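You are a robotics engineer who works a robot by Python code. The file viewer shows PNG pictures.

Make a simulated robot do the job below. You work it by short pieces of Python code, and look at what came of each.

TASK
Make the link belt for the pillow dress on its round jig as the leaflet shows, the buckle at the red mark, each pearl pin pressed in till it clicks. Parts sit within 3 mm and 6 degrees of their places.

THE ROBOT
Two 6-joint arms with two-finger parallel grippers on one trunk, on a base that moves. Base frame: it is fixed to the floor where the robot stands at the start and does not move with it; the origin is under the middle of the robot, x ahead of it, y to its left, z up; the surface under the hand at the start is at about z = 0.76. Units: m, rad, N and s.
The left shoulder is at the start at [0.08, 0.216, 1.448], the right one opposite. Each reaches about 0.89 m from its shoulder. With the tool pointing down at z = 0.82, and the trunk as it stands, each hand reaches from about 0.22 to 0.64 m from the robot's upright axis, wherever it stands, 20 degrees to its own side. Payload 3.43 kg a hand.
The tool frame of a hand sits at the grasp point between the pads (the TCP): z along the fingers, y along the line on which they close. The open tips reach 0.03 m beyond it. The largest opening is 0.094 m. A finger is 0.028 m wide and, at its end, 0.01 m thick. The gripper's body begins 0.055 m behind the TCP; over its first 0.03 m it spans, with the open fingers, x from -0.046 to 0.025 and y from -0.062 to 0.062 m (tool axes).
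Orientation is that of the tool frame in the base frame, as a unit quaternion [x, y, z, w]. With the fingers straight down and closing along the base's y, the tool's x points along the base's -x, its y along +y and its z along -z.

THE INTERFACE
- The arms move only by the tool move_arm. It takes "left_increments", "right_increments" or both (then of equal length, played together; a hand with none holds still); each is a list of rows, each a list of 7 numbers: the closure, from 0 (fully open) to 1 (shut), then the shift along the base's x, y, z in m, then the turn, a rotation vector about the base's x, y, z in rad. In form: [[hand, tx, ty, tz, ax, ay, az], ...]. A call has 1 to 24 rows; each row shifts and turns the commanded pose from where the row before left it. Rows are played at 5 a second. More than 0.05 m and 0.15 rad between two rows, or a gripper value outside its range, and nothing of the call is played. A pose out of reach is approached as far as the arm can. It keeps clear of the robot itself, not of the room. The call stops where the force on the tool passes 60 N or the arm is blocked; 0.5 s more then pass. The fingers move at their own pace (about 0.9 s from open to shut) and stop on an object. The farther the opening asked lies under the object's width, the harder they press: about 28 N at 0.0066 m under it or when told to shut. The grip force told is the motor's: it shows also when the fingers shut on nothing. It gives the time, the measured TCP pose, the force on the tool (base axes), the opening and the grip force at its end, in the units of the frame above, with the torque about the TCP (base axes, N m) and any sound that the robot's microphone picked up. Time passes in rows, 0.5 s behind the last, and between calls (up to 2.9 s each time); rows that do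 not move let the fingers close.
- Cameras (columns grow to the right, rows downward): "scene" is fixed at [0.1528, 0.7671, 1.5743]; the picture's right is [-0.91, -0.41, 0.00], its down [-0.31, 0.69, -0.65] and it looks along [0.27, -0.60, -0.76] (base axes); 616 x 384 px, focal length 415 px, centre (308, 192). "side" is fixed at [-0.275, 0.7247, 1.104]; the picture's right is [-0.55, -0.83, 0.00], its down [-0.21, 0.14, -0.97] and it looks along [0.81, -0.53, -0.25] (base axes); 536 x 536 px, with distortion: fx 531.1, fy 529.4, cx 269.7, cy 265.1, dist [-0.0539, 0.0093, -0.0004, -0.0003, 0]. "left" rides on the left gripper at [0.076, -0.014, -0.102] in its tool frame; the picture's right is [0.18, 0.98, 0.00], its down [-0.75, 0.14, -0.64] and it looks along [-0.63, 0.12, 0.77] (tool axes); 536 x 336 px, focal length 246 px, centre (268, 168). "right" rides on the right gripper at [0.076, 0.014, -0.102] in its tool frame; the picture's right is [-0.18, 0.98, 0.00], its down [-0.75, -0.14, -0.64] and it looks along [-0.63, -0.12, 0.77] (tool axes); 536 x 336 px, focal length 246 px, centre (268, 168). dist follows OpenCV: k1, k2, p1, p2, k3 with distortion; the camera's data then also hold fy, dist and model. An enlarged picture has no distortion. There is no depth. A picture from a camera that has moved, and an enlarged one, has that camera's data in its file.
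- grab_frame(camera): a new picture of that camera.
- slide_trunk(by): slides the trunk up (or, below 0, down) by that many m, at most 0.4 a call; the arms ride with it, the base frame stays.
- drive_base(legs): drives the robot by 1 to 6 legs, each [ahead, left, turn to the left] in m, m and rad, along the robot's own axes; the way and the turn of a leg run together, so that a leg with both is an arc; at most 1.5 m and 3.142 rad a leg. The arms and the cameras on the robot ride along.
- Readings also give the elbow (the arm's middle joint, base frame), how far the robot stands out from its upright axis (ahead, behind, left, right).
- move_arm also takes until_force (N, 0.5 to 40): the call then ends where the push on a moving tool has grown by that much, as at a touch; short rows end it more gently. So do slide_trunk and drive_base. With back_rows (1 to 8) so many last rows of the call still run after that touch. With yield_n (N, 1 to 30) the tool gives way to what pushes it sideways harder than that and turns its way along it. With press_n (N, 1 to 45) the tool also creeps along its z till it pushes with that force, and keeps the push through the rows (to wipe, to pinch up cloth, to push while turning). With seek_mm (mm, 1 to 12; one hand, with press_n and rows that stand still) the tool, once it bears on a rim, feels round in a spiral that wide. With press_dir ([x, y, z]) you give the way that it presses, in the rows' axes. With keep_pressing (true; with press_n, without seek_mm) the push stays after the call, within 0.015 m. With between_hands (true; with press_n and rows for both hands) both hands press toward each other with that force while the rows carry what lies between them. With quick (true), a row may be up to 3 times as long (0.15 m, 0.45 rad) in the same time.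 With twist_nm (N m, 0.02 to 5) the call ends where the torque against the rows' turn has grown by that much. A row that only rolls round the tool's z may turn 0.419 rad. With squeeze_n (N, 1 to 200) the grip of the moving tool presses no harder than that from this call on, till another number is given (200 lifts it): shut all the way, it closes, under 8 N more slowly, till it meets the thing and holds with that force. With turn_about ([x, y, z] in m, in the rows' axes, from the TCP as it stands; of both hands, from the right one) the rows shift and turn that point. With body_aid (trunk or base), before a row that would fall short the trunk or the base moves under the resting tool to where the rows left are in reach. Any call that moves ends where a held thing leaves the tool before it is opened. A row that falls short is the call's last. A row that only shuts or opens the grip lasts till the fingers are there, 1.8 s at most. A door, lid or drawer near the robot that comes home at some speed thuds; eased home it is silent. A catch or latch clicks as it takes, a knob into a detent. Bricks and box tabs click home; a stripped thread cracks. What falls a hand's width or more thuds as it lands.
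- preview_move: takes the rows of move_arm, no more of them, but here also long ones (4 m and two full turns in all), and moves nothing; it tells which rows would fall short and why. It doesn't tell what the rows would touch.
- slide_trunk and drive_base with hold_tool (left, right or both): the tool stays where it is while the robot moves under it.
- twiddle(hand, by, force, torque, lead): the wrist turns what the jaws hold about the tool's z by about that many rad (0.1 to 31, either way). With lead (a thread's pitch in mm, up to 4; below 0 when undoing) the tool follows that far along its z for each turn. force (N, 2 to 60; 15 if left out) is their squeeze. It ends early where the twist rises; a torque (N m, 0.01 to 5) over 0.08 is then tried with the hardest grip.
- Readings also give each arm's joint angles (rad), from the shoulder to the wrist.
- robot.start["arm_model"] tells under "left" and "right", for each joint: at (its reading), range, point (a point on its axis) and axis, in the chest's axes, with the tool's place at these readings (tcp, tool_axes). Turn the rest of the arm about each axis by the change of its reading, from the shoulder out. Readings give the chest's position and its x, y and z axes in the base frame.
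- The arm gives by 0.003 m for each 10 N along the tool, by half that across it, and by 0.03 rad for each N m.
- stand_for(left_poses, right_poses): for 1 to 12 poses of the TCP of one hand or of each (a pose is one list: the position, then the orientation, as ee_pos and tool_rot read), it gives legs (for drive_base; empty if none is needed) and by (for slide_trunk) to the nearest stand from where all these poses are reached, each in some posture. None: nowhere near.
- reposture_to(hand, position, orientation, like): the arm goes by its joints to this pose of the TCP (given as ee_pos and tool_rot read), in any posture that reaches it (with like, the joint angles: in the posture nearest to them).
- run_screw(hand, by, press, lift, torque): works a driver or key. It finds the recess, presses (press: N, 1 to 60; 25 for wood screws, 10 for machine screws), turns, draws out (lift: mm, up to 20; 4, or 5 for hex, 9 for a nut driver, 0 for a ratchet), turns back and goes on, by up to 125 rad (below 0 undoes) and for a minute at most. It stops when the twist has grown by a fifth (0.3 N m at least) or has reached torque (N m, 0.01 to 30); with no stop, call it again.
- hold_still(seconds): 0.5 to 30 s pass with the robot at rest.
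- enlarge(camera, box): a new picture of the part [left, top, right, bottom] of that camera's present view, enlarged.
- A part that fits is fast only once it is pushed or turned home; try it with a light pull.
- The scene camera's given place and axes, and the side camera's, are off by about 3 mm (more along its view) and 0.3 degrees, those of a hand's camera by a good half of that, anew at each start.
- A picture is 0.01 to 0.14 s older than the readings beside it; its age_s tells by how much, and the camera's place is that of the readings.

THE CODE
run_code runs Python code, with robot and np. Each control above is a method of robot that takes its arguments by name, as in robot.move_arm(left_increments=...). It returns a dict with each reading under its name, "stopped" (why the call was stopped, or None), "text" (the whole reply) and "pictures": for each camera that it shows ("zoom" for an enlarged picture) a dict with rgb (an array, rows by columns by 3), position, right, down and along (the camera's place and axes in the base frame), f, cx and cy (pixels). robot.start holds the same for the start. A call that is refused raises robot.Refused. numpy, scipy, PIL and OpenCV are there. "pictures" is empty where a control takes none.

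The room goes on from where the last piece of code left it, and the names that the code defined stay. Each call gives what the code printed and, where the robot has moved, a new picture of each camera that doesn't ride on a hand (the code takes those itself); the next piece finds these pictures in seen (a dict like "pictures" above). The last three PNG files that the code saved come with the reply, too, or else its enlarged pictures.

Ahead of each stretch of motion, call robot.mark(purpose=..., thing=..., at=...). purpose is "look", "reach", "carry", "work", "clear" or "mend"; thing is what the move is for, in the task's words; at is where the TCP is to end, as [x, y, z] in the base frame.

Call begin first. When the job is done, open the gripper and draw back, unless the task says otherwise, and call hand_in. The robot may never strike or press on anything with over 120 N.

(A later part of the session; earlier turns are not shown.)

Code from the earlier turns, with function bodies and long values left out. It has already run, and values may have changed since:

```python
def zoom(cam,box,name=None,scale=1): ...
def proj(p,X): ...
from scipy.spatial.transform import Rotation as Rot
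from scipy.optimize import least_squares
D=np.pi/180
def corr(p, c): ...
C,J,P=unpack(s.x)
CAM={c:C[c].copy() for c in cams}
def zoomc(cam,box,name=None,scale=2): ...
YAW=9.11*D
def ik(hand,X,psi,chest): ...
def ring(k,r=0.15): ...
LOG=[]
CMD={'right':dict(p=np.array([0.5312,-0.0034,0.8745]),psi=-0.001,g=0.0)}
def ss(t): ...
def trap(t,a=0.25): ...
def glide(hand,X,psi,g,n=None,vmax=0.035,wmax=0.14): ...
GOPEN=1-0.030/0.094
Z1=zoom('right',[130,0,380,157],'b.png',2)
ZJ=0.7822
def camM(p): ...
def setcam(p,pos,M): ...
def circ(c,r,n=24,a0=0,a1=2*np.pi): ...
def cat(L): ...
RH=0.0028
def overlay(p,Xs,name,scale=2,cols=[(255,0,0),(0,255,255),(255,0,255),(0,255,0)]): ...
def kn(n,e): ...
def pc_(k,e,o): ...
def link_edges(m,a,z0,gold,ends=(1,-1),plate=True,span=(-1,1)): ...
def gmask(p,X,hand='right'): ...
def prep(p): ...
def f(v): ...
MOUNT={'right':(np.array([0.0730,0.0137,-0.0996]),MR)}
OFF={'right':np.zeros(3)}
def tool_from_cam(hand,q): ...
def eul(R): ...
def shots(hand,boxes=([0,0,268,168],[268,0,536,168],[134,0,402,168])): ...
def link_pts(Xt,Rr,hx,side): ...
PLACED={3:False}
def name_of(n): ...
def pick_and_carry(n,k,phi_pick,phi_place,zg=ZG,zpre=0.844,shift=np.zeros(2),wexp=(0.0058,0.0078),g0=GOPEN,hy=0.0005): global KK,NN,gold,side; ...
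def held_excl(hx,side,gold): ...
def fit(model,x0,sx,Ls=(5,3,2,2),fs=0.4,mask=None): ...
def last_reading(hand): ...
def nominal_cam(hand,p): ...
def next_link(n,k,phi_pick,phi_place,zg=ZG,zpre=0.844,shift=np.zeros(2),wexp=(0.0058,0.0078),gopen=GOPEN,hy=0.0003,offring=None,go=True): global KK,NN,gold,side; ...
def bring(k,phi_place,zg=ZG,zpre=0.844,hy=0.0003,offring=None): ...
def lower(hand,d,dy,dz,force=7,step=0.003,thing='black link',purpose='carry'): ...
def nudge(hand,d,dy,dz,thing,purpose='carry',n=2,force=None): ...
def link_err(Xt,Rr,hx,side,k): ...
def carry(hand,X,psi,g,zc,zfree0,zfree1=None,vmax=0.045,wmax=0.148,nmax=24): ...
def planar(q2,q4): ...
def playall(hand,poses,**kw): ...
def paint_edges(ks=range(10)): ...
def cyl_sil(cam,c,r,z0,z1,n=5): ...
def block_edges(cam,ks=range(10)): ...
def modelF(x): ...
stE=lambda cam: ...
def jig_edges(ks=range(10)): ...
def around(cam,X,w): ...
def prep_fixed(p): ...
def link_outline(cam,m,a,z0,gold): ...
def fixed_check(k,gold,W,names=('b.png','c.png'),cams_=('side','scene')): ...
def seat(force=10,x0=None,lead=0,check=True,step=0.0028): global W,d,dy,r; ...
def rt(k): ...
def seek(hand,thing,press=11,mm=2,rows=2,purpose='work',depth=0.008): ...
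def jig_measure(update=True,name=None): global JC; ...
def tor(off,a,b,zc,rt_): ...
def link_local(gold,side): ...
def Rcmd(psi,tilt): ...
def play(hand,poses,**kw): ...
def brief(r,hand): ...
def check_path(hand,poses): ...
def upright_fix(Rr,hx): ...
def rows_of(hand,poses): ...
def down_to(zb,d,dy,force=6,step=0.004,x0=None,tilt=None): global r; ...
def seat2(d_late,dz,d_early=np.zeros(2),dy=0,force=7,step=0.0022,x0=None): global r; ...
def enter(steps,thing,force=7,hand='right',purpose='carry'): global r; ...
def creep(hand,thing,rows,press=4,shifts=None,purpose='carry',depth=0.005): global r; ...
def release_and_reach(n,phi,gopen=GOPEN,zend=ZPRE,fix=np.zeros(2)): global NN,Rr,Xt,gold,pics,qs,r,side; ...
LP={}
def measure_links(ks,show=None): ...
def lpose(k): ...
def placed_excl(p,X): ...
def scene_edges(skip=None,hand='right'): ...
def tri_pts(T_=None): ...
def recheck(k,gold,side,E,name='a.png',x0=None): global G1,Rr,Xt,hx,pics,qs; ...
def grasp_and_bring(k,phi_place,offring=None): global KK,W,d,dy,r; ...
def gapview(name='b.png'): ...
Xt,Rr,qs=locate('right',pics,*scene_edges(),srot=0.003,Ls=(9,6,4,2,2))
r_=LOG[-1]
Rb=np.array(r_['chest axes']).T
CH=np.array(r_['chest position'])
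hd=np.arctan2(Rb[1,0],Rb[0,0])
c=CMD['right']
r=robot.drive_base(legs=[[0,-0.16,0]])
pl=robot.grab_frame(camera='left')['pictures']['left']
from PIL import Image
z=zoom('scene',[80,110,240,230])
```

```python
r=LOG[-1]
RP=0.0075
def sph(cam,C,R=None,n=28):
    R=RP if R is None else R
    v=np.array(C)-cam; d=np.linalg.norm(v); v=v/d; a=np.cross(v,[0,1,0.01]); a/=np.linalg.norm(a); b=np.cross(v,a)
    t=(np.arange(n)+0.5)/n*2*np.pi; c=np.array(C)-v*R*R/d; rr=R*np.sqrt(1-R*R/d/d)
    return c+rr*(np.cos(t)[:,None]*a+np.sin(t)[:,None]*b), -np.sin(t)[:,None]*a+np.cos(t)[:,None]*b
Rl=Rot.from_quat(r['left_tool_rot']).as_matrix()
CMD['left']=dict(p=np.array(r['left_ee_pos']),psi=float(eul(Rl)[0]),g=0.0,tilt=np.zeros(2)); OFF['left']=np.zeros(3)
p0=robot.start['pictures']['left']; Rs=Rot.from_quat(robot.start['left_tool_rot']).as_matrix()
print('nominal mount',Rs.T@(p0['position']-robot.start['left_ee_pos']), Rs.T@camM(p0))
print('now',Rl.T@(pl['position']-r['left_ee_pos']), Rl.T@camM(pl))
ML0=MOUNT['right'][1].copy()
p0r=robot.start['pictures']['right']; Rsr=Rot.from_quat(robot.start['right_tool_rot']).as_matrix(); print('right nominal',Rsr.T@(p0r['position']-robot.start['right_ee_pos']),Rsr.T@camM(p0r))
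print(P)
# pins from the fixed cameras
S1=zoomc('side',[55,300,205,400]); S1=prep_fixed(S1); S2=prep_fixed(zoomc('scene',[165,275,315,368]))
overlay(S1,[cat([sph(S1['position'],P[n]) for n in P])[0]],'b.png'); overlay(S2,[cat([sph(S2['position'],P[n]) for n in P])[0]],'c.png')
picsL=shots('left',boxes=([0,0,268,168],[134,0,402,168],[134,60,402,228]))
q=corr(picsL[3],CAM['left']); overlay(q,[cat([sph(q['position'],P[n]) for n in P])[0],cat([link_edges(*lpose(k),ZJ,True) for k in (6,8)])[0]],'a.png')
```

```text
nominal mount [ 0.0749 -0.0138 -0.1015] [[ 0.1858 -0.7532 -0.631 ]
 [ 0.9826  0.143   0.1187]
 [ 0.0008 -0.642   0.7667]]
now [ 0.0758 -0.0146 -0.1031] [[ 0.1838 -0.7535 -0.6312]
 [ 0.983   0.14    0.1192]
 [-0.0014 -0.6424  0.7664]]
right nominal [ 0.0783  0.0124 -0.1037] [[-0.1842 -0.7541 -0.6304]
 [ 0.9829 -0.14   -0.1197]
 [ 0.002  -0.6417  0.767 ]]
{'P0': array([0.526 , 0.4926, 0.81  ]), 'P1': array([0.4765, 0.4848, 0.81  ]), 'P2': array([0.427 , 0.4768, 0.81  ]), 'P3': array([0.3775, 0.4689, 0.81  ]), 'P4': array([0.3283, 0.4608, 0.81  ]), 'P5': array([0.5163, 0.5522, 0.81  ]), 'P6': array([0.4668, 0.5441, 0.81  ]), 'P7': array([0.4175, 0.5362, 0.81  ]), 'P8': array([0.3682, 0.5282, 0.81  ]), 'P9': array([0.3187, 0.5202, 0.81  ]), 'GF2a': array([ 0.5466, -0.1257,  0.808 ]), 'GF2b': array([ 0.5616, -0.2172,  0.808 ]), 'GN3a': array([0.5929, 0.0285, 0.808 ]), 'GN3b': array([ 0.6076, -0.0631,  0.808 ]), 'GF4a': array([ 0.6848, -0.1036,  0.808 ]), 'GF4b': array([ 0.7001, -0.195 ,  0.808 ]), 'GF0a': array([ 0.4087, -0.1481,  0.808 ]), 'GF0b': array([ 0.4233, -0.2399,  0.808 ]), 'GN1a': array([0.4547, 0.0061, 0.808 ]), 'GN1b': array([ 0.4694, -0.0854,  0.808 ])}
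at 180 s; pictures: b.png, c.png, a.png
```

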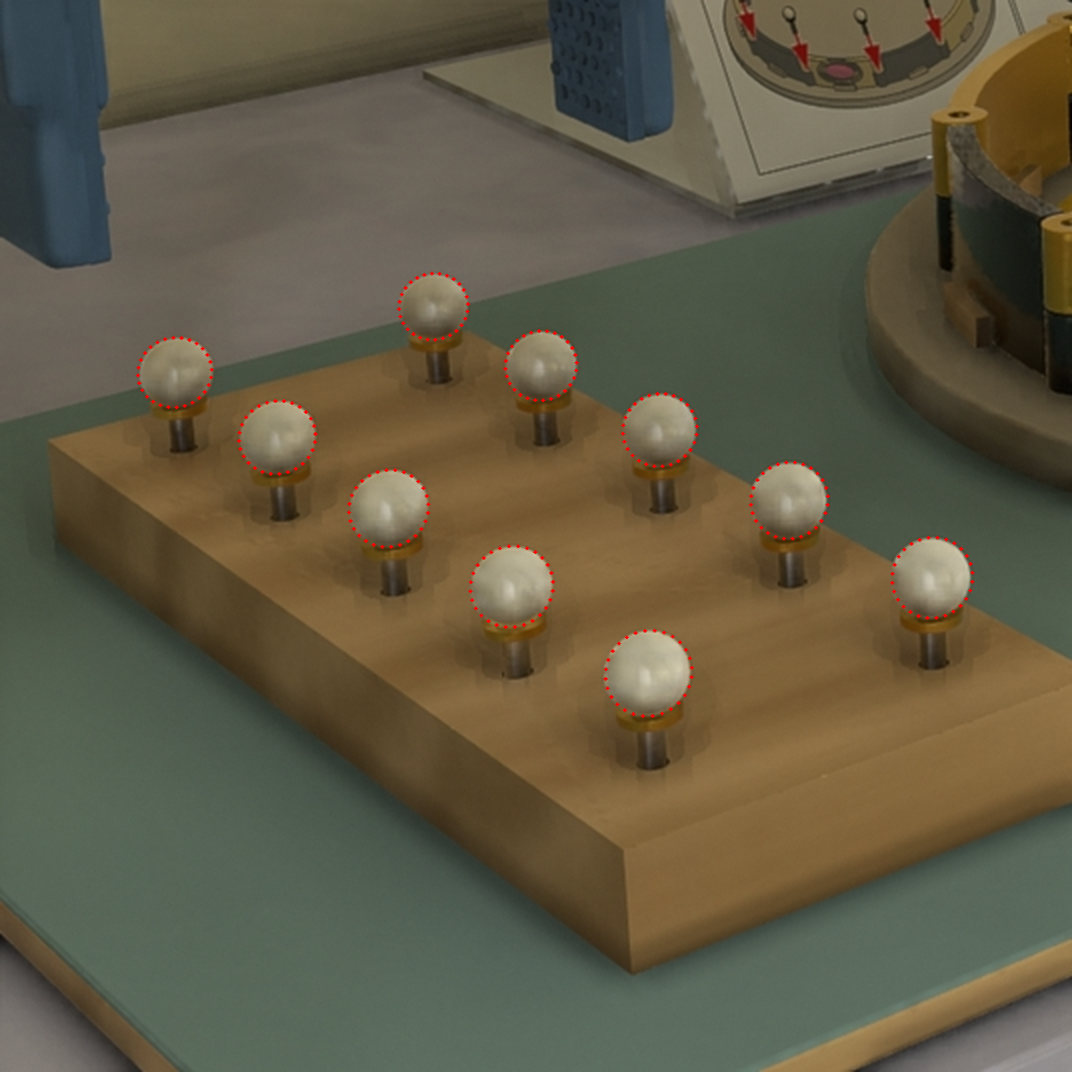

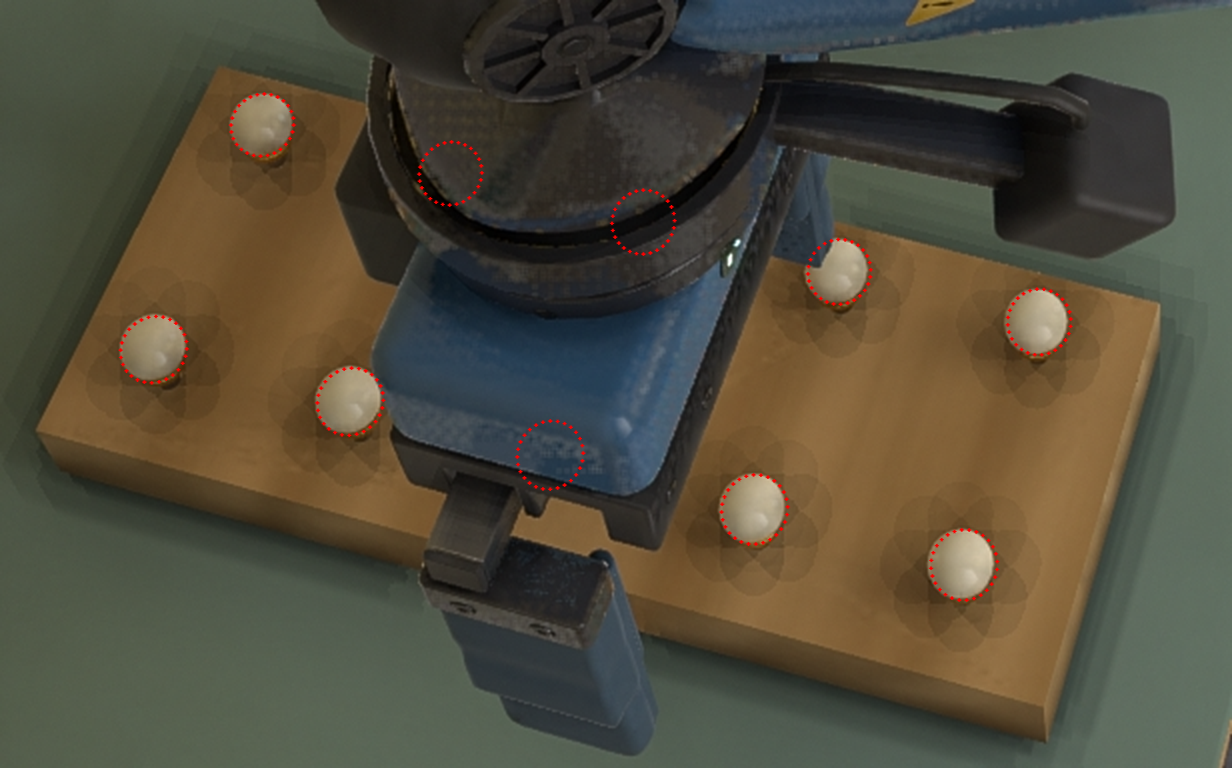

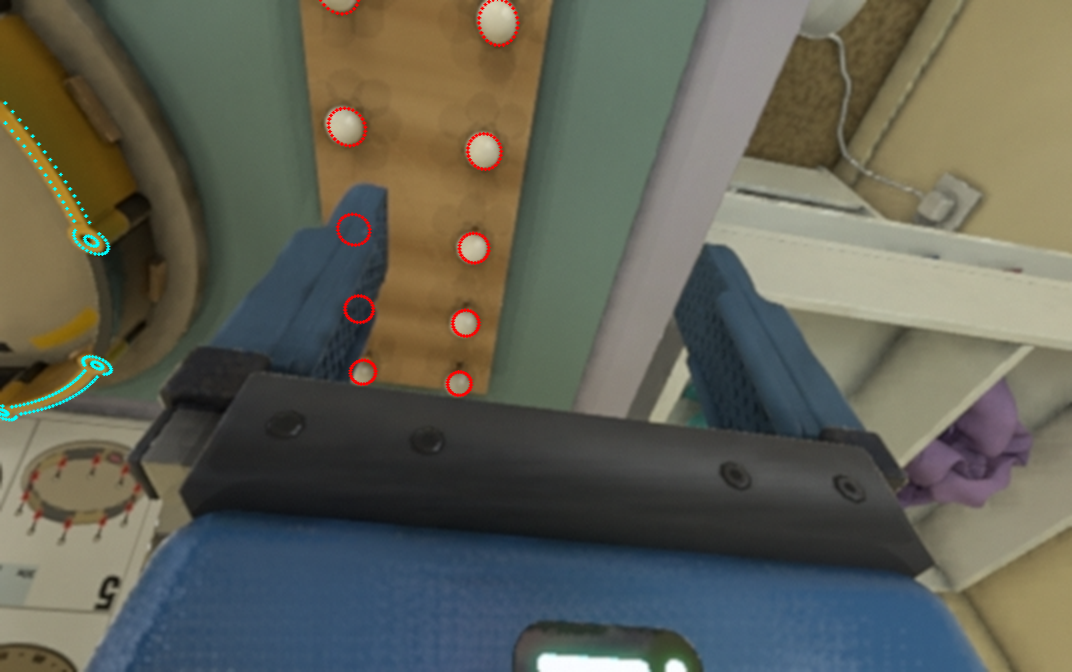

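```python
PN=['P%d'%i for i in range(10)]
def grid(x):
    e1=np.array([np.cos(x[3]),np.sin(x[3]),0]); e2=np.array([-e1[1],e1[0],0])
    return {n:np.array(x[:3])+e1*0.05*(2-i%5)+e2*0.06*(i//5-0.5) for i,n in enumerate(PN)}
x0=[*np.mean([P[n] for n in PN],0),YAW,RP]
def md(x):
    G=grid(x); return [(S1,*cat([sph(S1['position'],G[n],x[4]) for n in PN])),(S2,*cat([sph(S2['position'],G[n],x[4]) for n in ('P0','P4','P5','P6','P8','P9')]))]
gx,info=fit(md,x0,[.002,.002,.002,.01,.0005],Ls=(4,3,2,2)); print(gx,gx[3]/D,info)
G=grid(gx); print({n:np.round((G[n]-P[n])*1000,2) for n in PN})
# left camera pose from pearls and ring
base=[corr(p,CAM['left']) for p in picsL]
def ringtop(ks=(0,2,4,6,8)): return cat([link_edges(*lpose(k),ZJ,True) for k in ks])
XR,TR=ringtop((6,8))
def md2(x):
    out=[]
    for b in base:
        q=corr(b,x[:6]); X,T=cat([sph(q['position'],G[n],x[6]) for n in ('P3','P5','P6','P7','P8','P9')]+[(XR,TR)]); out.append((q,X,T))
    return out
x,info=fit(md2,[0,0,0,0,0,0,gx[4]],[.003,.003,.003,.005,.005,.005,.0005],Ls=(7,4,2,2),mask=gmask); print(np.round(x[:3]*1000,2),np.round(x[3:6]/D,2),x[6],info)
q=corr(base[0],x[:6]); print('mount t',Rl.T@(q['position']-r['left_ee_pos'])); print(Rl.T@camM(q)); qL0=q
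overlay(q,[md2(x)[0][1]],'a.png')
zr=zoom('right',[80,160,280,285],'b.png',2); zl=zoom('left',[256,160,456,285],'c.png',2)
```

```text
[0.4231 0.5063 0.8096 0.1585 0.0074] 9.078967843076772 {'n': 433, 'inl': 417, 'med': 0.10715967159794895, 'sd': array([0.    , 0.    , 0.    , 0.0002, 0.    ])}
{'P0': array([ 0.61, -0.15, -0.43]), 'P1': array([ 0.73, -0.26, -0.43]), 'P2': array([ 0.9 , -0.09, -0.43]), 'P3': array([ 0.95, -0.04, -0.43]), 'P4': array([ 0.87,  0.15, -0.43]), 'P5': array([ 0.88, -0.48, -0.43]), 'P6': array([ 0.98, -0.31, -0.43]), 'P7': array([ 0.91, -0.26, -0.43]), 'P8': array([ 0.86, -0.16, -0.43]), 'P9': array([ 0.93,  0.02, -0.43])}
[0.37 0.07 2.7 ] [ 0.02 -0.02 -0.14] 0.007410456111577417 {'n': 691, 'inl': 685, 'med': 0.11710578256632408, 'sd': array([0.0001, 0.0002, 0.0001, 0.0007, 0.0004, 0.0003, 0.    ])}
mount t [ 0.0777 -0.0159 -0.1045]
[[ 0.1812 -0.7558 -0.6292]
 [ 0.9834  0.138   0.1176]
 [-0.002  -0.6401  0.7683]]
at 180 s; pictures: a.png, b.png, c.png
```

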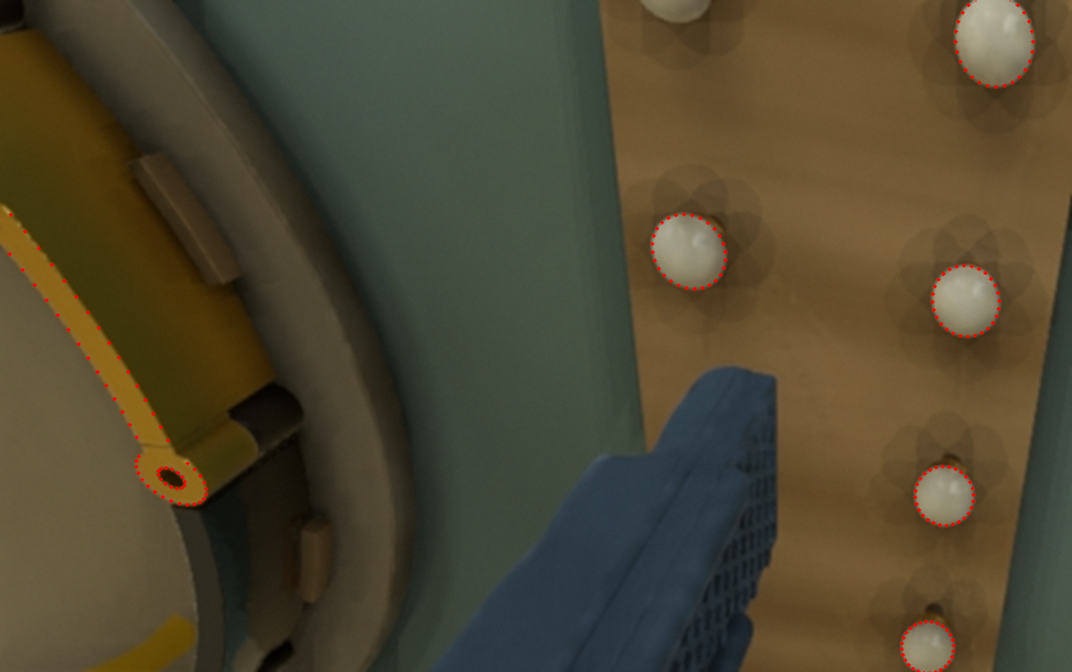

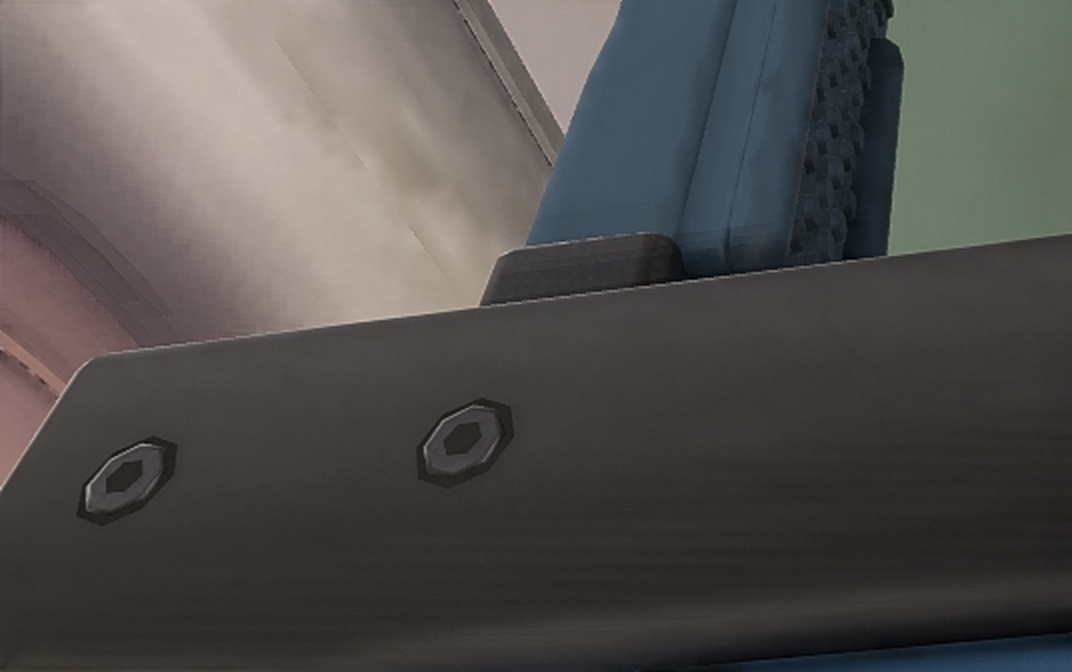

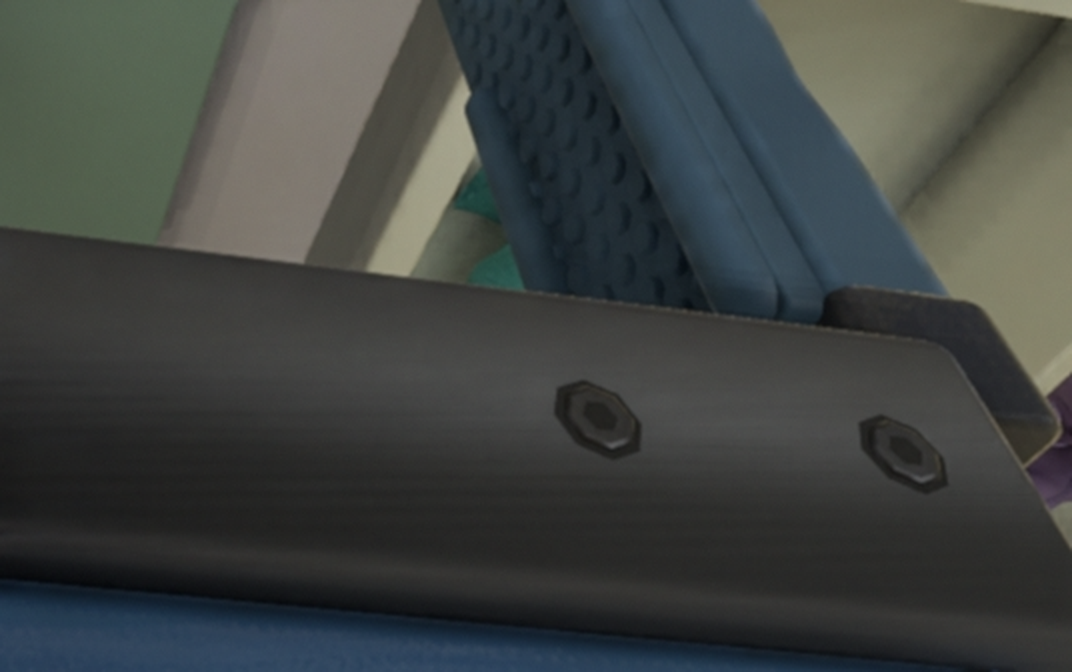

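```python
zr2=zoom('right',[300,160,500,285],'b.png',2); zl2=zoom('left',[60,160,260,285],'c.png',2)
print(zr2['f'],zr2['cx'],zr2['cy'],zl2['f'],zl2['cx'],zl2['cy'], zr['f'],zr['cx'],zr['cy'])
```

```text
659.6 -85.8 21.9 659.6 557.4 21.9 659.6 503.8 21.9
at 180 s; pictures: b.png, c.png
```

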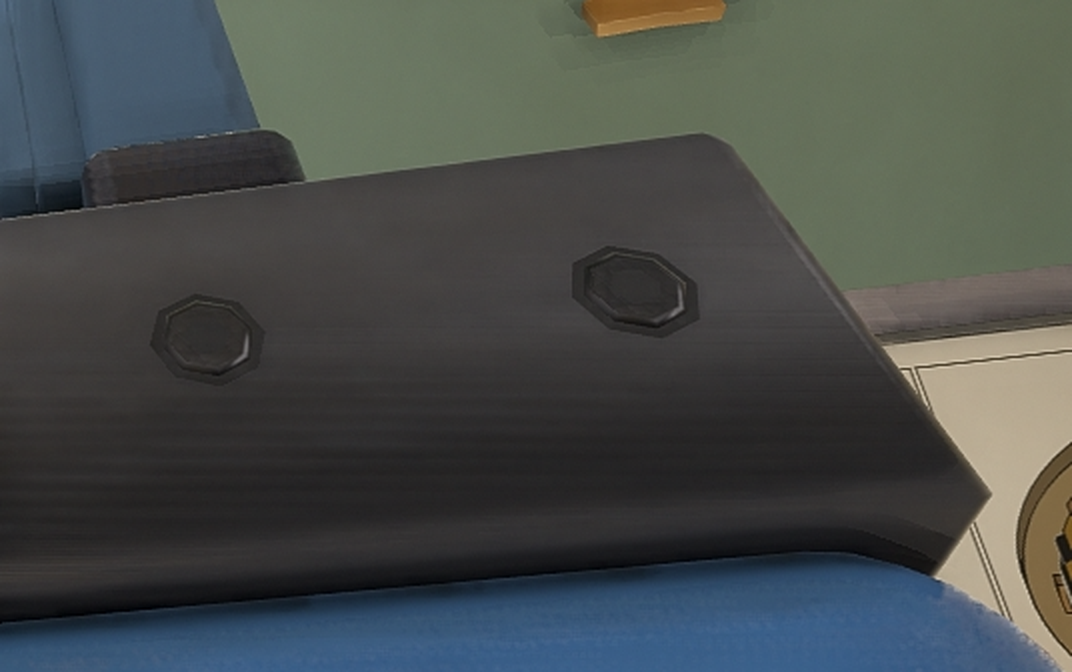

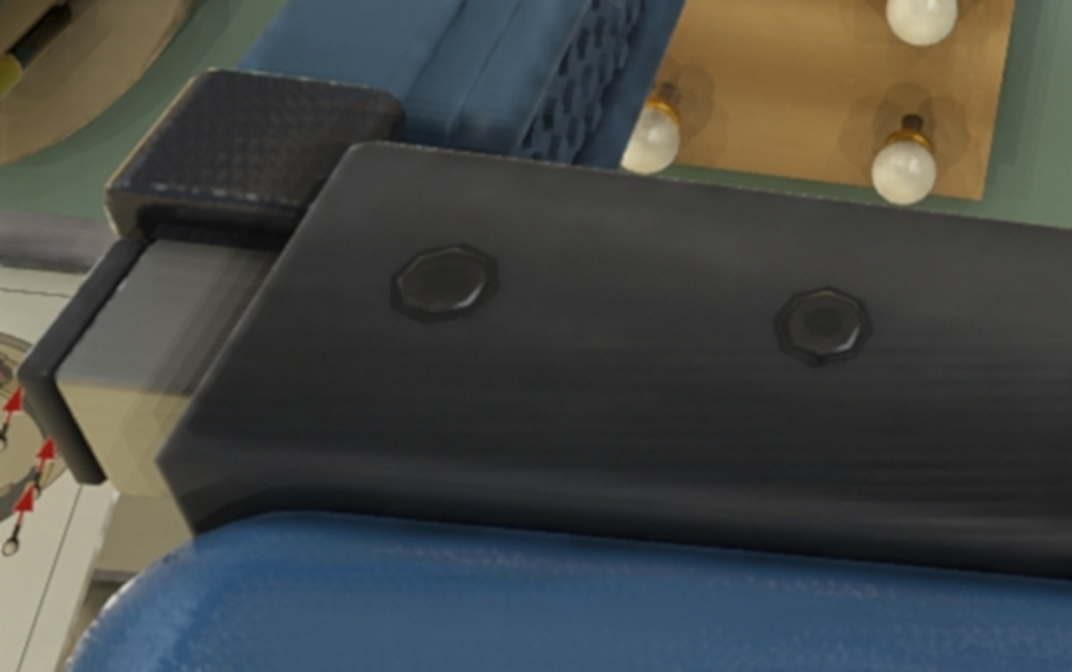

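```python
def cdir(p,u,v): return np.array([(u/2-p['cx'])/p['f'],(v/2-p['cy'])/p['f'],1.0])
tR,MR_=MOUNT['right']
obsR=[cdir(zr,127,481),cdir(zr,465,443),cdir(zr2,207.5,339),cdir(zr2,635,291),cdir(zr2,992,495)]
SX=[]
for d_ in obsR:
    v=MR_@d_; SX.append(tR+v*(0.0245-tR[0])/v[0])
SX=np.array(SX); print(np.round(SX*1000,2))
obsL=[cdir(zl2,444,283),cdir(zl2,823,325),cdir(zl,598,419),cdir(zl,904,454),cdir(zl2,158,460)]
SS=SX.copy(); SS[:4,1]=(SX[:4,1]-SX[3::-1,1])/2; SS[:4,2]=SX[:4,2].mean(); SS[4,1]=-(SX[4,1]-SX[:4,1].mean())
ML1=Rl.T@camM(qL0)
def f(y):
    M=ML1@Rot.from_rotvec(y[3:]).as_matrix(); c_=(SS-y[:3])@M
    return np.r_[((c_[:,:2]/c_[:,2:]-np.array(obsL)[:,:2])*1319/1.5).ravel(),y[3:]/0.002]
s=least_squares(f,[0.078,-0.015,-0.104,0,0,0],x_scale=1e-3); print(np.round(s.x[:3]*1000,2),np.round(s.x[3:]/D,2),np.round(s.fun,2))
```

```text
[[ 24.5  -38.92 -64.03]
 [ 24.5  -21.34 -64.05]
 [ 24.5   21.25 -64.06]
 [ 24.5   38.73 -64.08]
 [ 24.5   46.03 -74.28]]
[  77.47  -16.78 -104.33] [ 0.01 -0.04 -0.06] [ 0.71 -0.05  0.18  0.43 -0.06 -0.09 -0.13 -0.38 -0.62  0.04  0.06 -0.39 -0.5 ]
at 180 s; pictures: none, as the robot has not moved
```

```python
MOUNT['left']=(s.x[:3].copy(),ML1@Rot.from_rotvec(s.x[3:]).as_matrix())
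RP=0.0074; P.update(G); PINS=list(PN); HZ=0.0225; PSI=CMD['left']['psi']
Xt,Rr=tool_from_cam('left',qL0); OFF['left']=Xt-CMD['left']['p']; print(OFF['left'],eul(Rr)/D)
def toolcam(p):
    t,M=MOUNT['left']; return setcam(p,t,M)
def look_pin():
    global Z1
    Z1=zoom('left',[210,45,300,101.5]); Z1['hand']='left'; return prep(Z1)
def pearl_tool(Z,x0=(0,0,HZ),name=None,Ls=(16,8,4,3)):
    q=toolcam(Z)
    x,info=fit(lambda x:[(q,*sph(q['position'],x,n=48))],x0,[.003,.003,.003],Ls=Ls)
    print('pearl in tool mm',np.round(x*1000,2),info['n'],info['inl'],round(info['med'],2),np.round(info['sd']*1000,2))
    if name: overlay(q,[sph(q['position'],x,n=48)[0]],name)
    return x
print(proj(toolcam(picsL[3]),np.array([[0,0,HZ],[0,0,HZ+0.042],[0,0,0.03]])))
c=CMD['left']; PIN='P8'; tgt=P[PIN]+[0,0,HZ]-OFF['left']; p0=c['p'].copy()
robot.mark(purpose='reach',thing='pearl pin',at=list(map(float,tgt)))
n=8; poses=[(np.r_[p0[:2]+(tgt-p0)[:2]*float(ss(min(1,i/5))),p0[2]+(tgt-p0)[2]*float(ss(i/n))],PSI,GOPEN) for i in range(1,n+1)]
r=playall('left',poses)
pl=robot.grab_frame(camera='left')['pictures']['left']; Image.fromarray(pl['rgb']).resize((1072,672),Image.LANCZOS).save('a.png')
```

```text
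[-0.0004  0.001   0.0001] [8.8165 0.0168 0.0695]
[[271.8825 134.2746]
 [271.143  103.6411]
 [271.7277 127.8623]]
t=182.0 pos [0.3707, 0.5293, 0.8302] yaw 8.83 tilt 0.11 -0.12 F [0.5, -0.4, 0.6] T [-0.02, 0.01, 0.0] w 0.0305 gf 0.0 stop=None 
   read-cmd mm [ 1.2658  2.219  -1.7109] q [0.585, 0.145, 0.0, 1.55, 0.0, -1.695, -0.585]
at 182 s; pictures: scene, side, a.png
```

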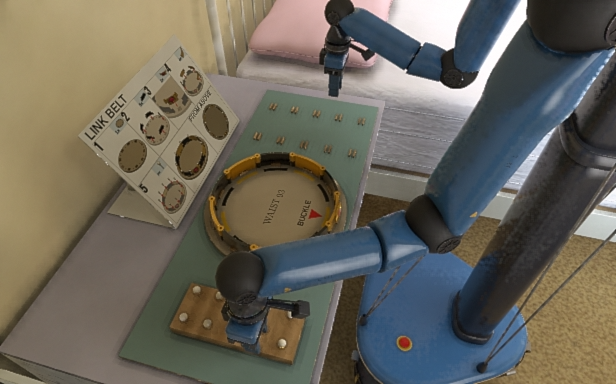

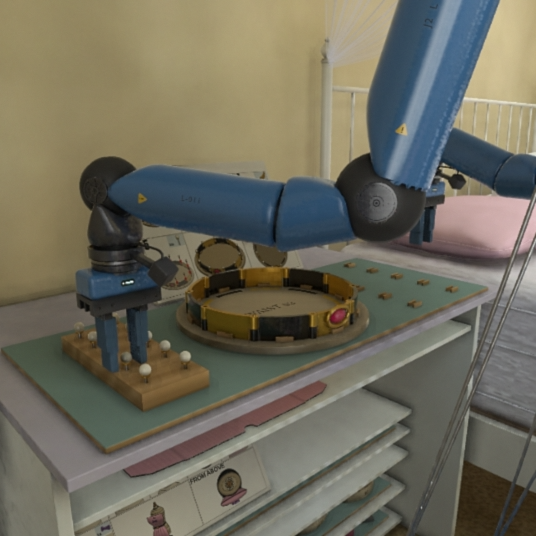

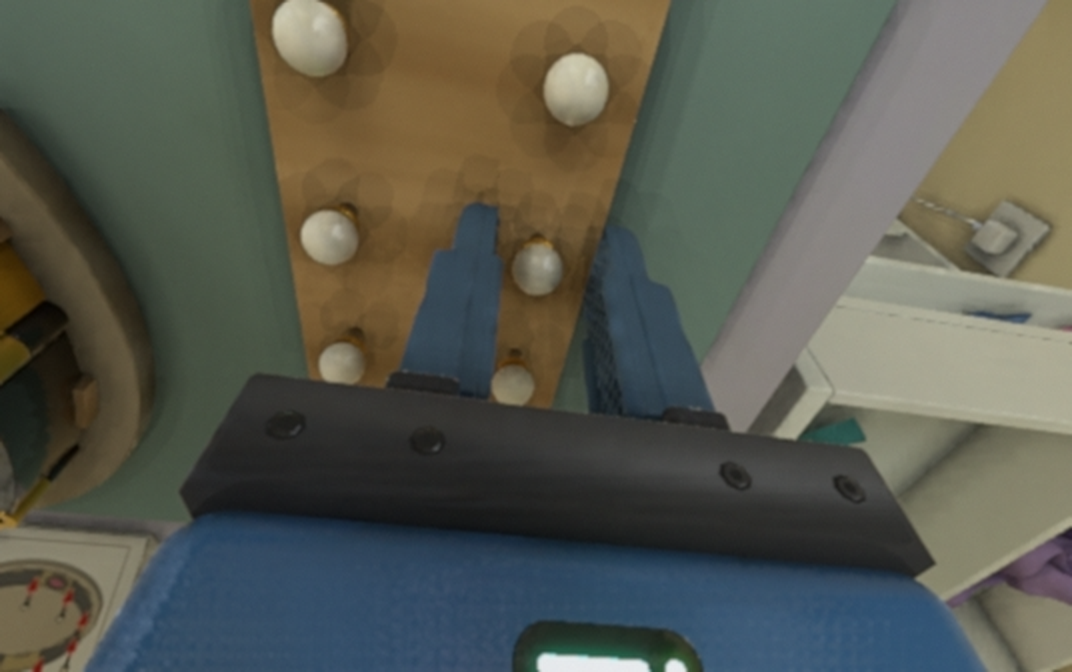

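```python
def look_pin():
    global Z1
    Z1=zoom('left',[222,92,320,153.4]); Z1['hand']='left'; return prep(Z1)
h=pearl_tool(look_pin(),name='a.png')
def loc_holder(excl=()):
    global Xt,Rr,qs
    ps=shots('left',boxes=([110,0,378,168],[130,50,350,188]))
    base=[nominal_cam('left',p) for p in ps]
    md=lambda x:[(q,*cat([sph(q['position'],P[n]) for n in PINS if n not in excl])) for q in [corr(b,x) for b in base]]
    x,info=fit(md,np.zeros(6),[.002,.002,.002,.002,.002,.002],Ls=(9,5,3,2),mask=gmask)
    qs=[corr(b,x) for b in base]; Xt,Rr=tool_from_cam('left',qs[0])
    print('holder locate: tcp',Xt,'off',np.round((Xt-CMD['left']['p'])*1000,2),np.round(eul(Rr)/D,2),info['n'],info['inl'],round(info['med'],2))
    return Xt,Rr
Xt,Rr=loc_holder(); print('pearl in tool by locate',Rr.T@(P[PIN]-Xt)*1000)
V=around('side',P[PIN]+[0,0,0.005],45); 
Xf=np.array([[sx*0.014,sy*0.01525,0.03] for sx in (1,-1) for sy in (1,-1)])@Rr.T+Xt
overlay(V,[sph(V['position'],P[PIN])[0],Xf],'b.png')
```

```text
pearl in tool mm [ 0.66 -2.   20.28] 48 48 0.14 [0.08 0.02 0.13]
holder locate: tcp [0.3687 0.5299 0.8308] off [-0.73  2.85 -1.12] [ 8.85 -0.11 -0.02] 302 293 0.19
pearl in tool by locate [ 0.0081 -1.883  21.2361]
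at 182 s; pictures: a.png, b.png
```

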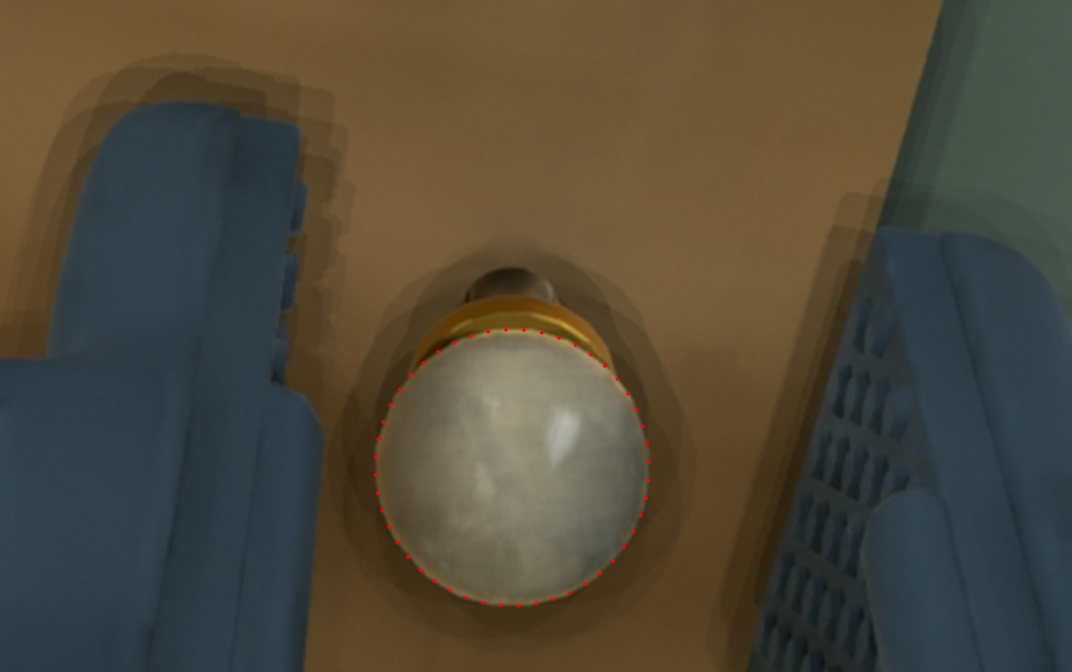

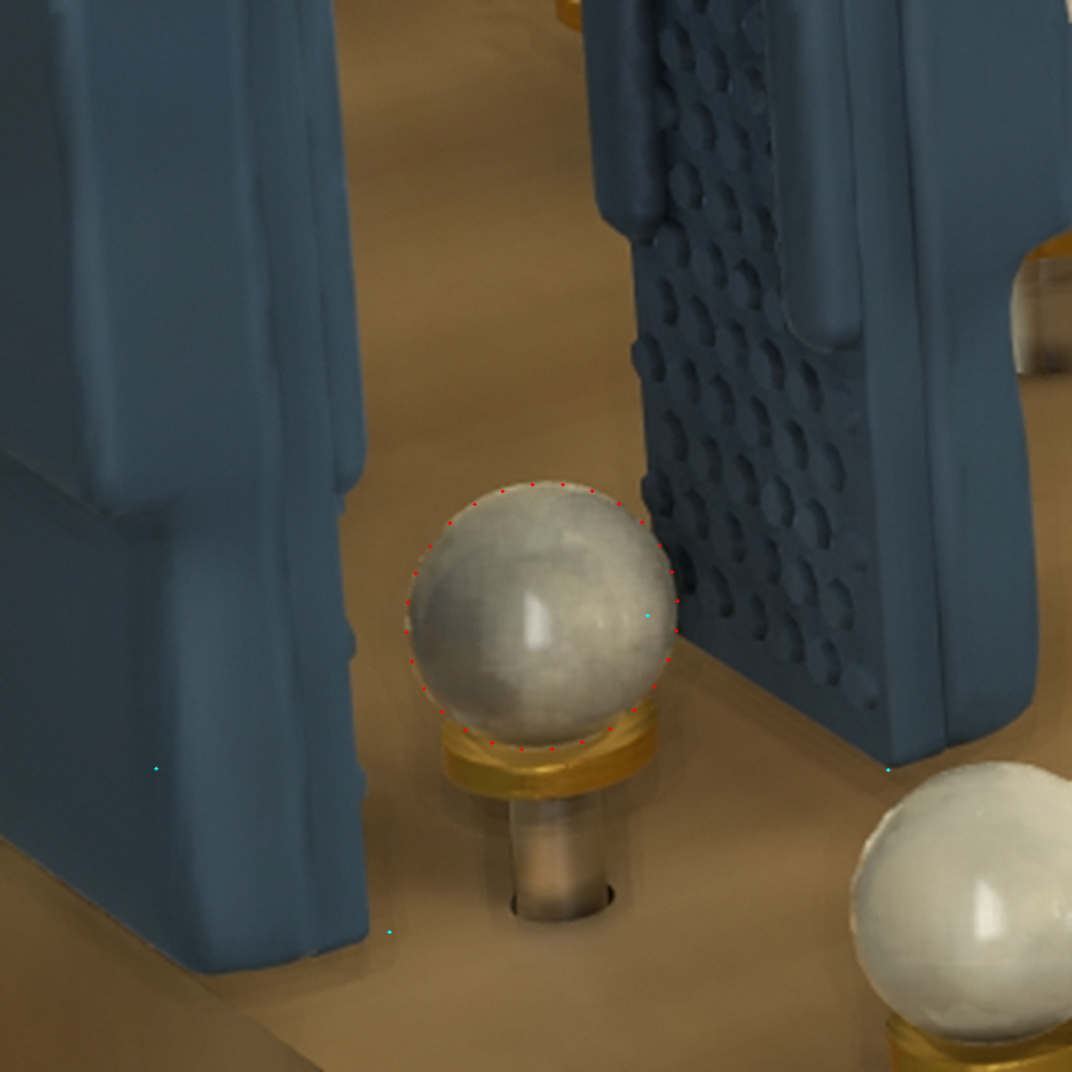

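```python
RP=0.00744
c=CMD['left']; hh=Rr.T@(P[PIN]-Xt); dv=Rr@(hh-[0,0,HZ]); print(dv)
tgt=c['p']+dv; robot.mark(purpose='reach',thing='pearl pin',at=list(map(float,tgt)))
r=play('left',[(tgt,PSI,GOPEN+0.06),(tgt,PSI,1.0)])
h=pearl_tool(look_pin(),name='a.png')
Xt,Rr=loc_holder(excl=(PIN,)); print('holder place in tool',Rr.T@(P[PIN]-Xt)*1000)
V=around('side',P[PIN]+[0,0,0.005],45); overlay(V,[sph(V['position'],P[PIN])[0]],'b.png')
```

```text
[ 0.0003 -0.0019  0.0013]
t=182.7 pos [0.3702, 0.5258, 0.831] yaw 8.83 tilt 0.11 -0.12 F [0.6, 0.0, -0.2] T [0.01, -0.01, 0.02] w 0.0131 gf 28.2 stop=None 
   read-cmd mm [ 0.4866  0.5805 -2.1758] q [0.581, 0.14, 0.0, 1.559, -0.002, -1.7, -0.581]
pearl in tool mm [ 0.16  0.04 21.85] 32 24 0.19 [0.12 0.04 0.2 ]
holder locate: tcp [0.3688 0.5275 0.8319] off [-0.96  2.32 -1.32] [ 8.83  0.03 -0.07] 211 208 0.12
holder place in tool [-0.3645  0.495  22.3033]
at 183 s; pictures: scene, side, a.png, b.png
```

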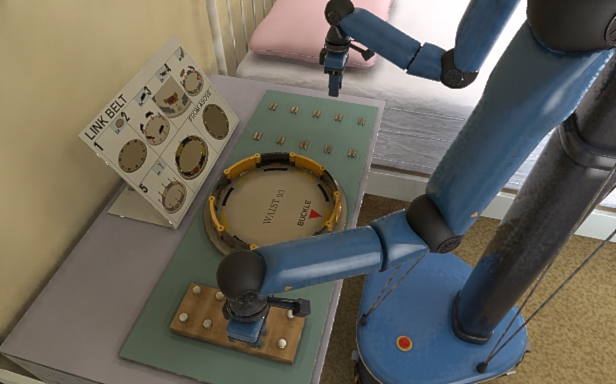

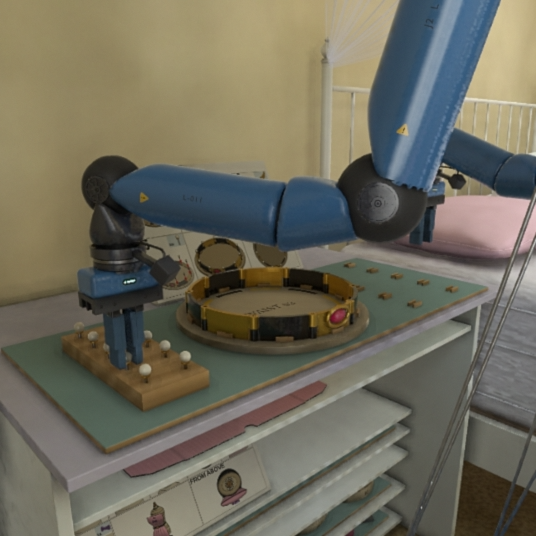

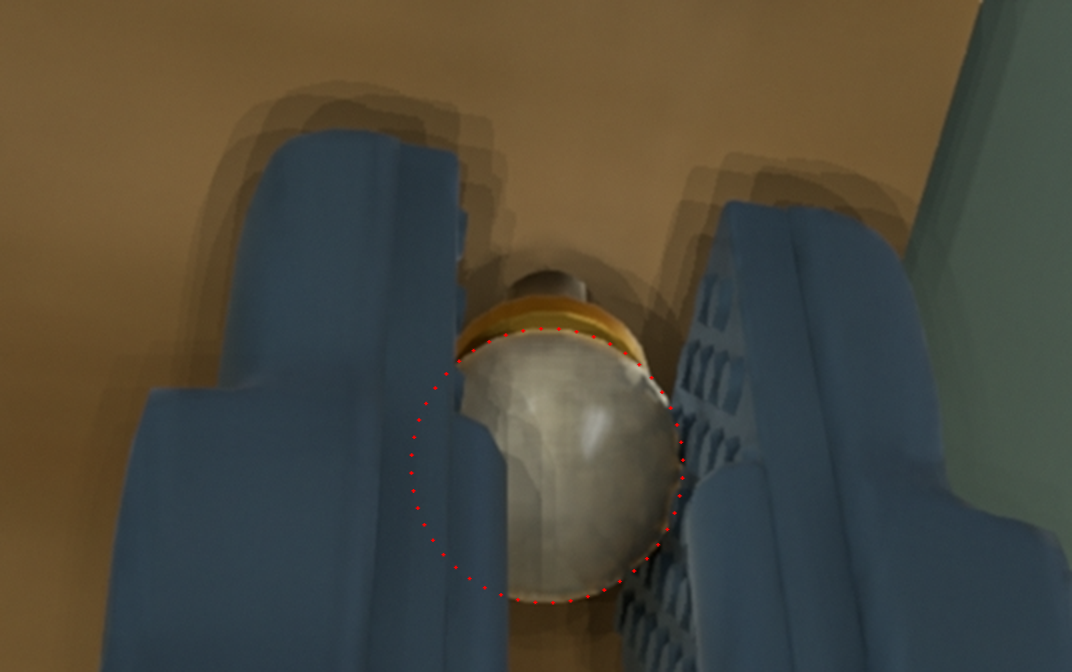

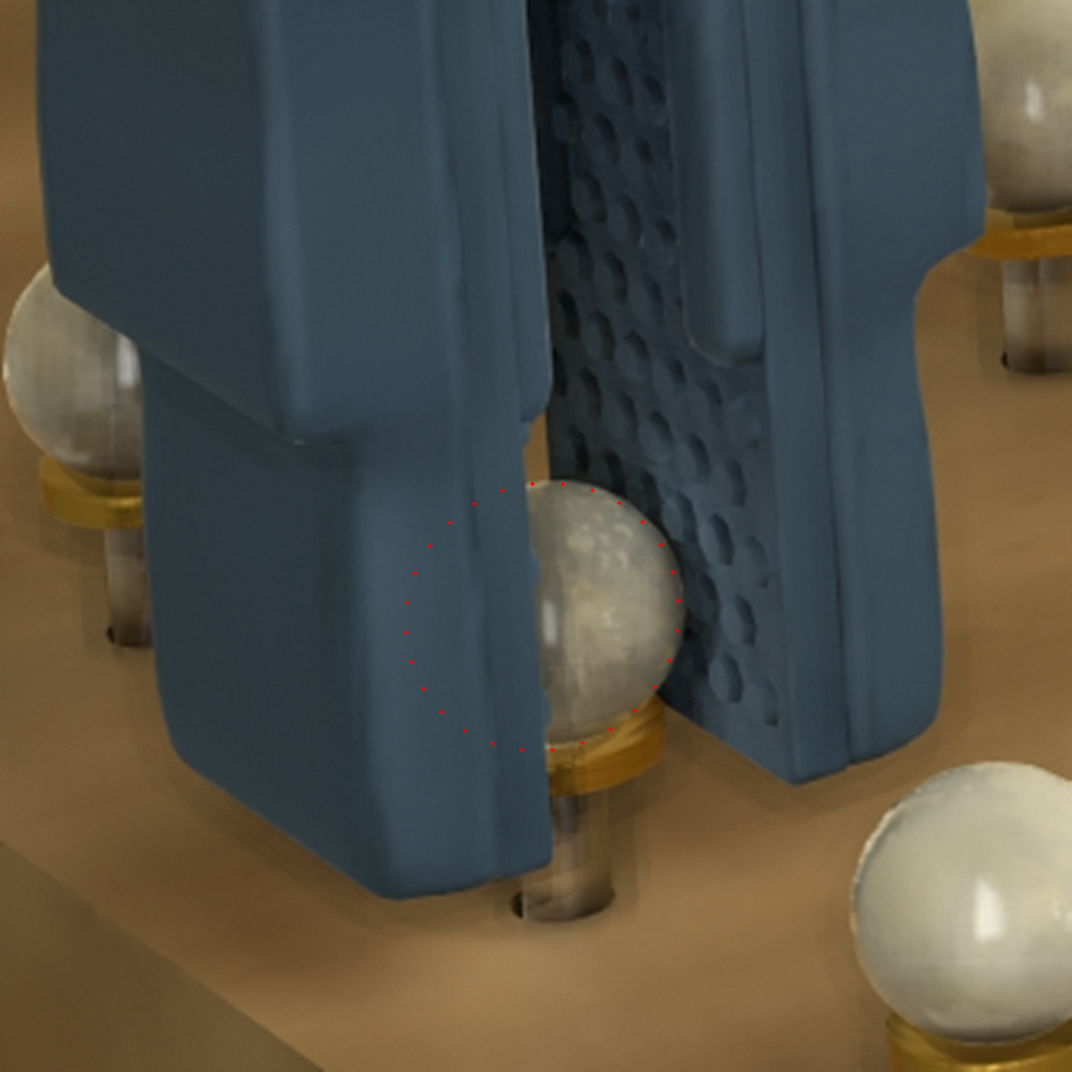

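```python
def jpos(j):
    k=int(j-0.5) if int(j-0.5)%2==0 else int(j+0.5); e=1 if j>k else -1; k%=10
    m,a=lpose(k); c_=np.array(m)-0.15*np.array([np.cos(a),np.sin(a)]); return c_+0.15*np.array([np.cos(a+e*18*D),np.sin(a+e*18*D)])
LPIN=0.0415; ZT=ZJ+0.04
def bring_pin(j,off,gap=0.005,zc=0.902):
    global r,JJ
    c=CMD['left']; p0=c['p'].copy(); JJ=j
    tgt=np.r_[jpos(j),ZT+gap+LPIN+HZ]-np.array(off)
    poses=[(p0+[0,0,z],PSI,1.0) for z in (0.004,0.013,0.026,0.044)]
    dist=np.linalg.norm((tgt-p0)[:2]); n=int(np.ceil(dist/0.046/0.75)); z0=p0[2]+0.044
    for i in range(1,n+1):
        xy=p0[:2]+(tgt-p0)[:2]*trap(i/n)
        z=z0+(zc-z0)*(0.7 if i==1 else 1.0) if i<n-1 else zc+(tgt[2]-zc)*(0.2 if i==n-1 else 0.6)
        poses.append((np.r_[xy,z],PSI,1.0))
    poses.append((tgt,PSI,1.0))
    robot.mark(purpose='carry',thing='pearl pin',at=[*map(float,tgt[:2]),0.854])
    r=playall('left',poses); OFF['left']=np.array(off)
    return r
print([np.round(trap(i/13)*0.45,3) for i in range(1,5)])
PINS.remove(PIN)
r=bring_pin(1.5,[-0.0007,0.0016,-0.0007])
pl=robot.grab_frame(camera='left')['pictures']['left']; Image.fromarray(pl['rgb']).resize((1072,672),Image.LANCZOS).save('a.png')
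Z=zoom('left',[226,80,316,136.4],'b.png',2)
V=around('side',np.r_[jpos(1.5),0.84],50); overlay(V,[circ([*jpos(1.5),ZT],RH,14)[0]],'c.png')
```

```text
[np.float64(0.007), np.float64(0.028), np.float64(0.064), np.float64(0.11)]
t=186.9 pos [0.4231, 0.0785, 0.8917] yaw 8.95 tilt 0.11 -0.12 F [-0.6, -0.3, 0.5] T [-0.03, -0.01, 0.03] w 0.0131 gf 28.3 stop=None 
   read-cmd mm [ 0.0375  0.4396 -0.1484] q [-0.609, 0.127, 0.0, 1.761, 0.002, -1.89, 0.611]
at 187 s; pictures: scene, side, a.png, b.png, c.png
```

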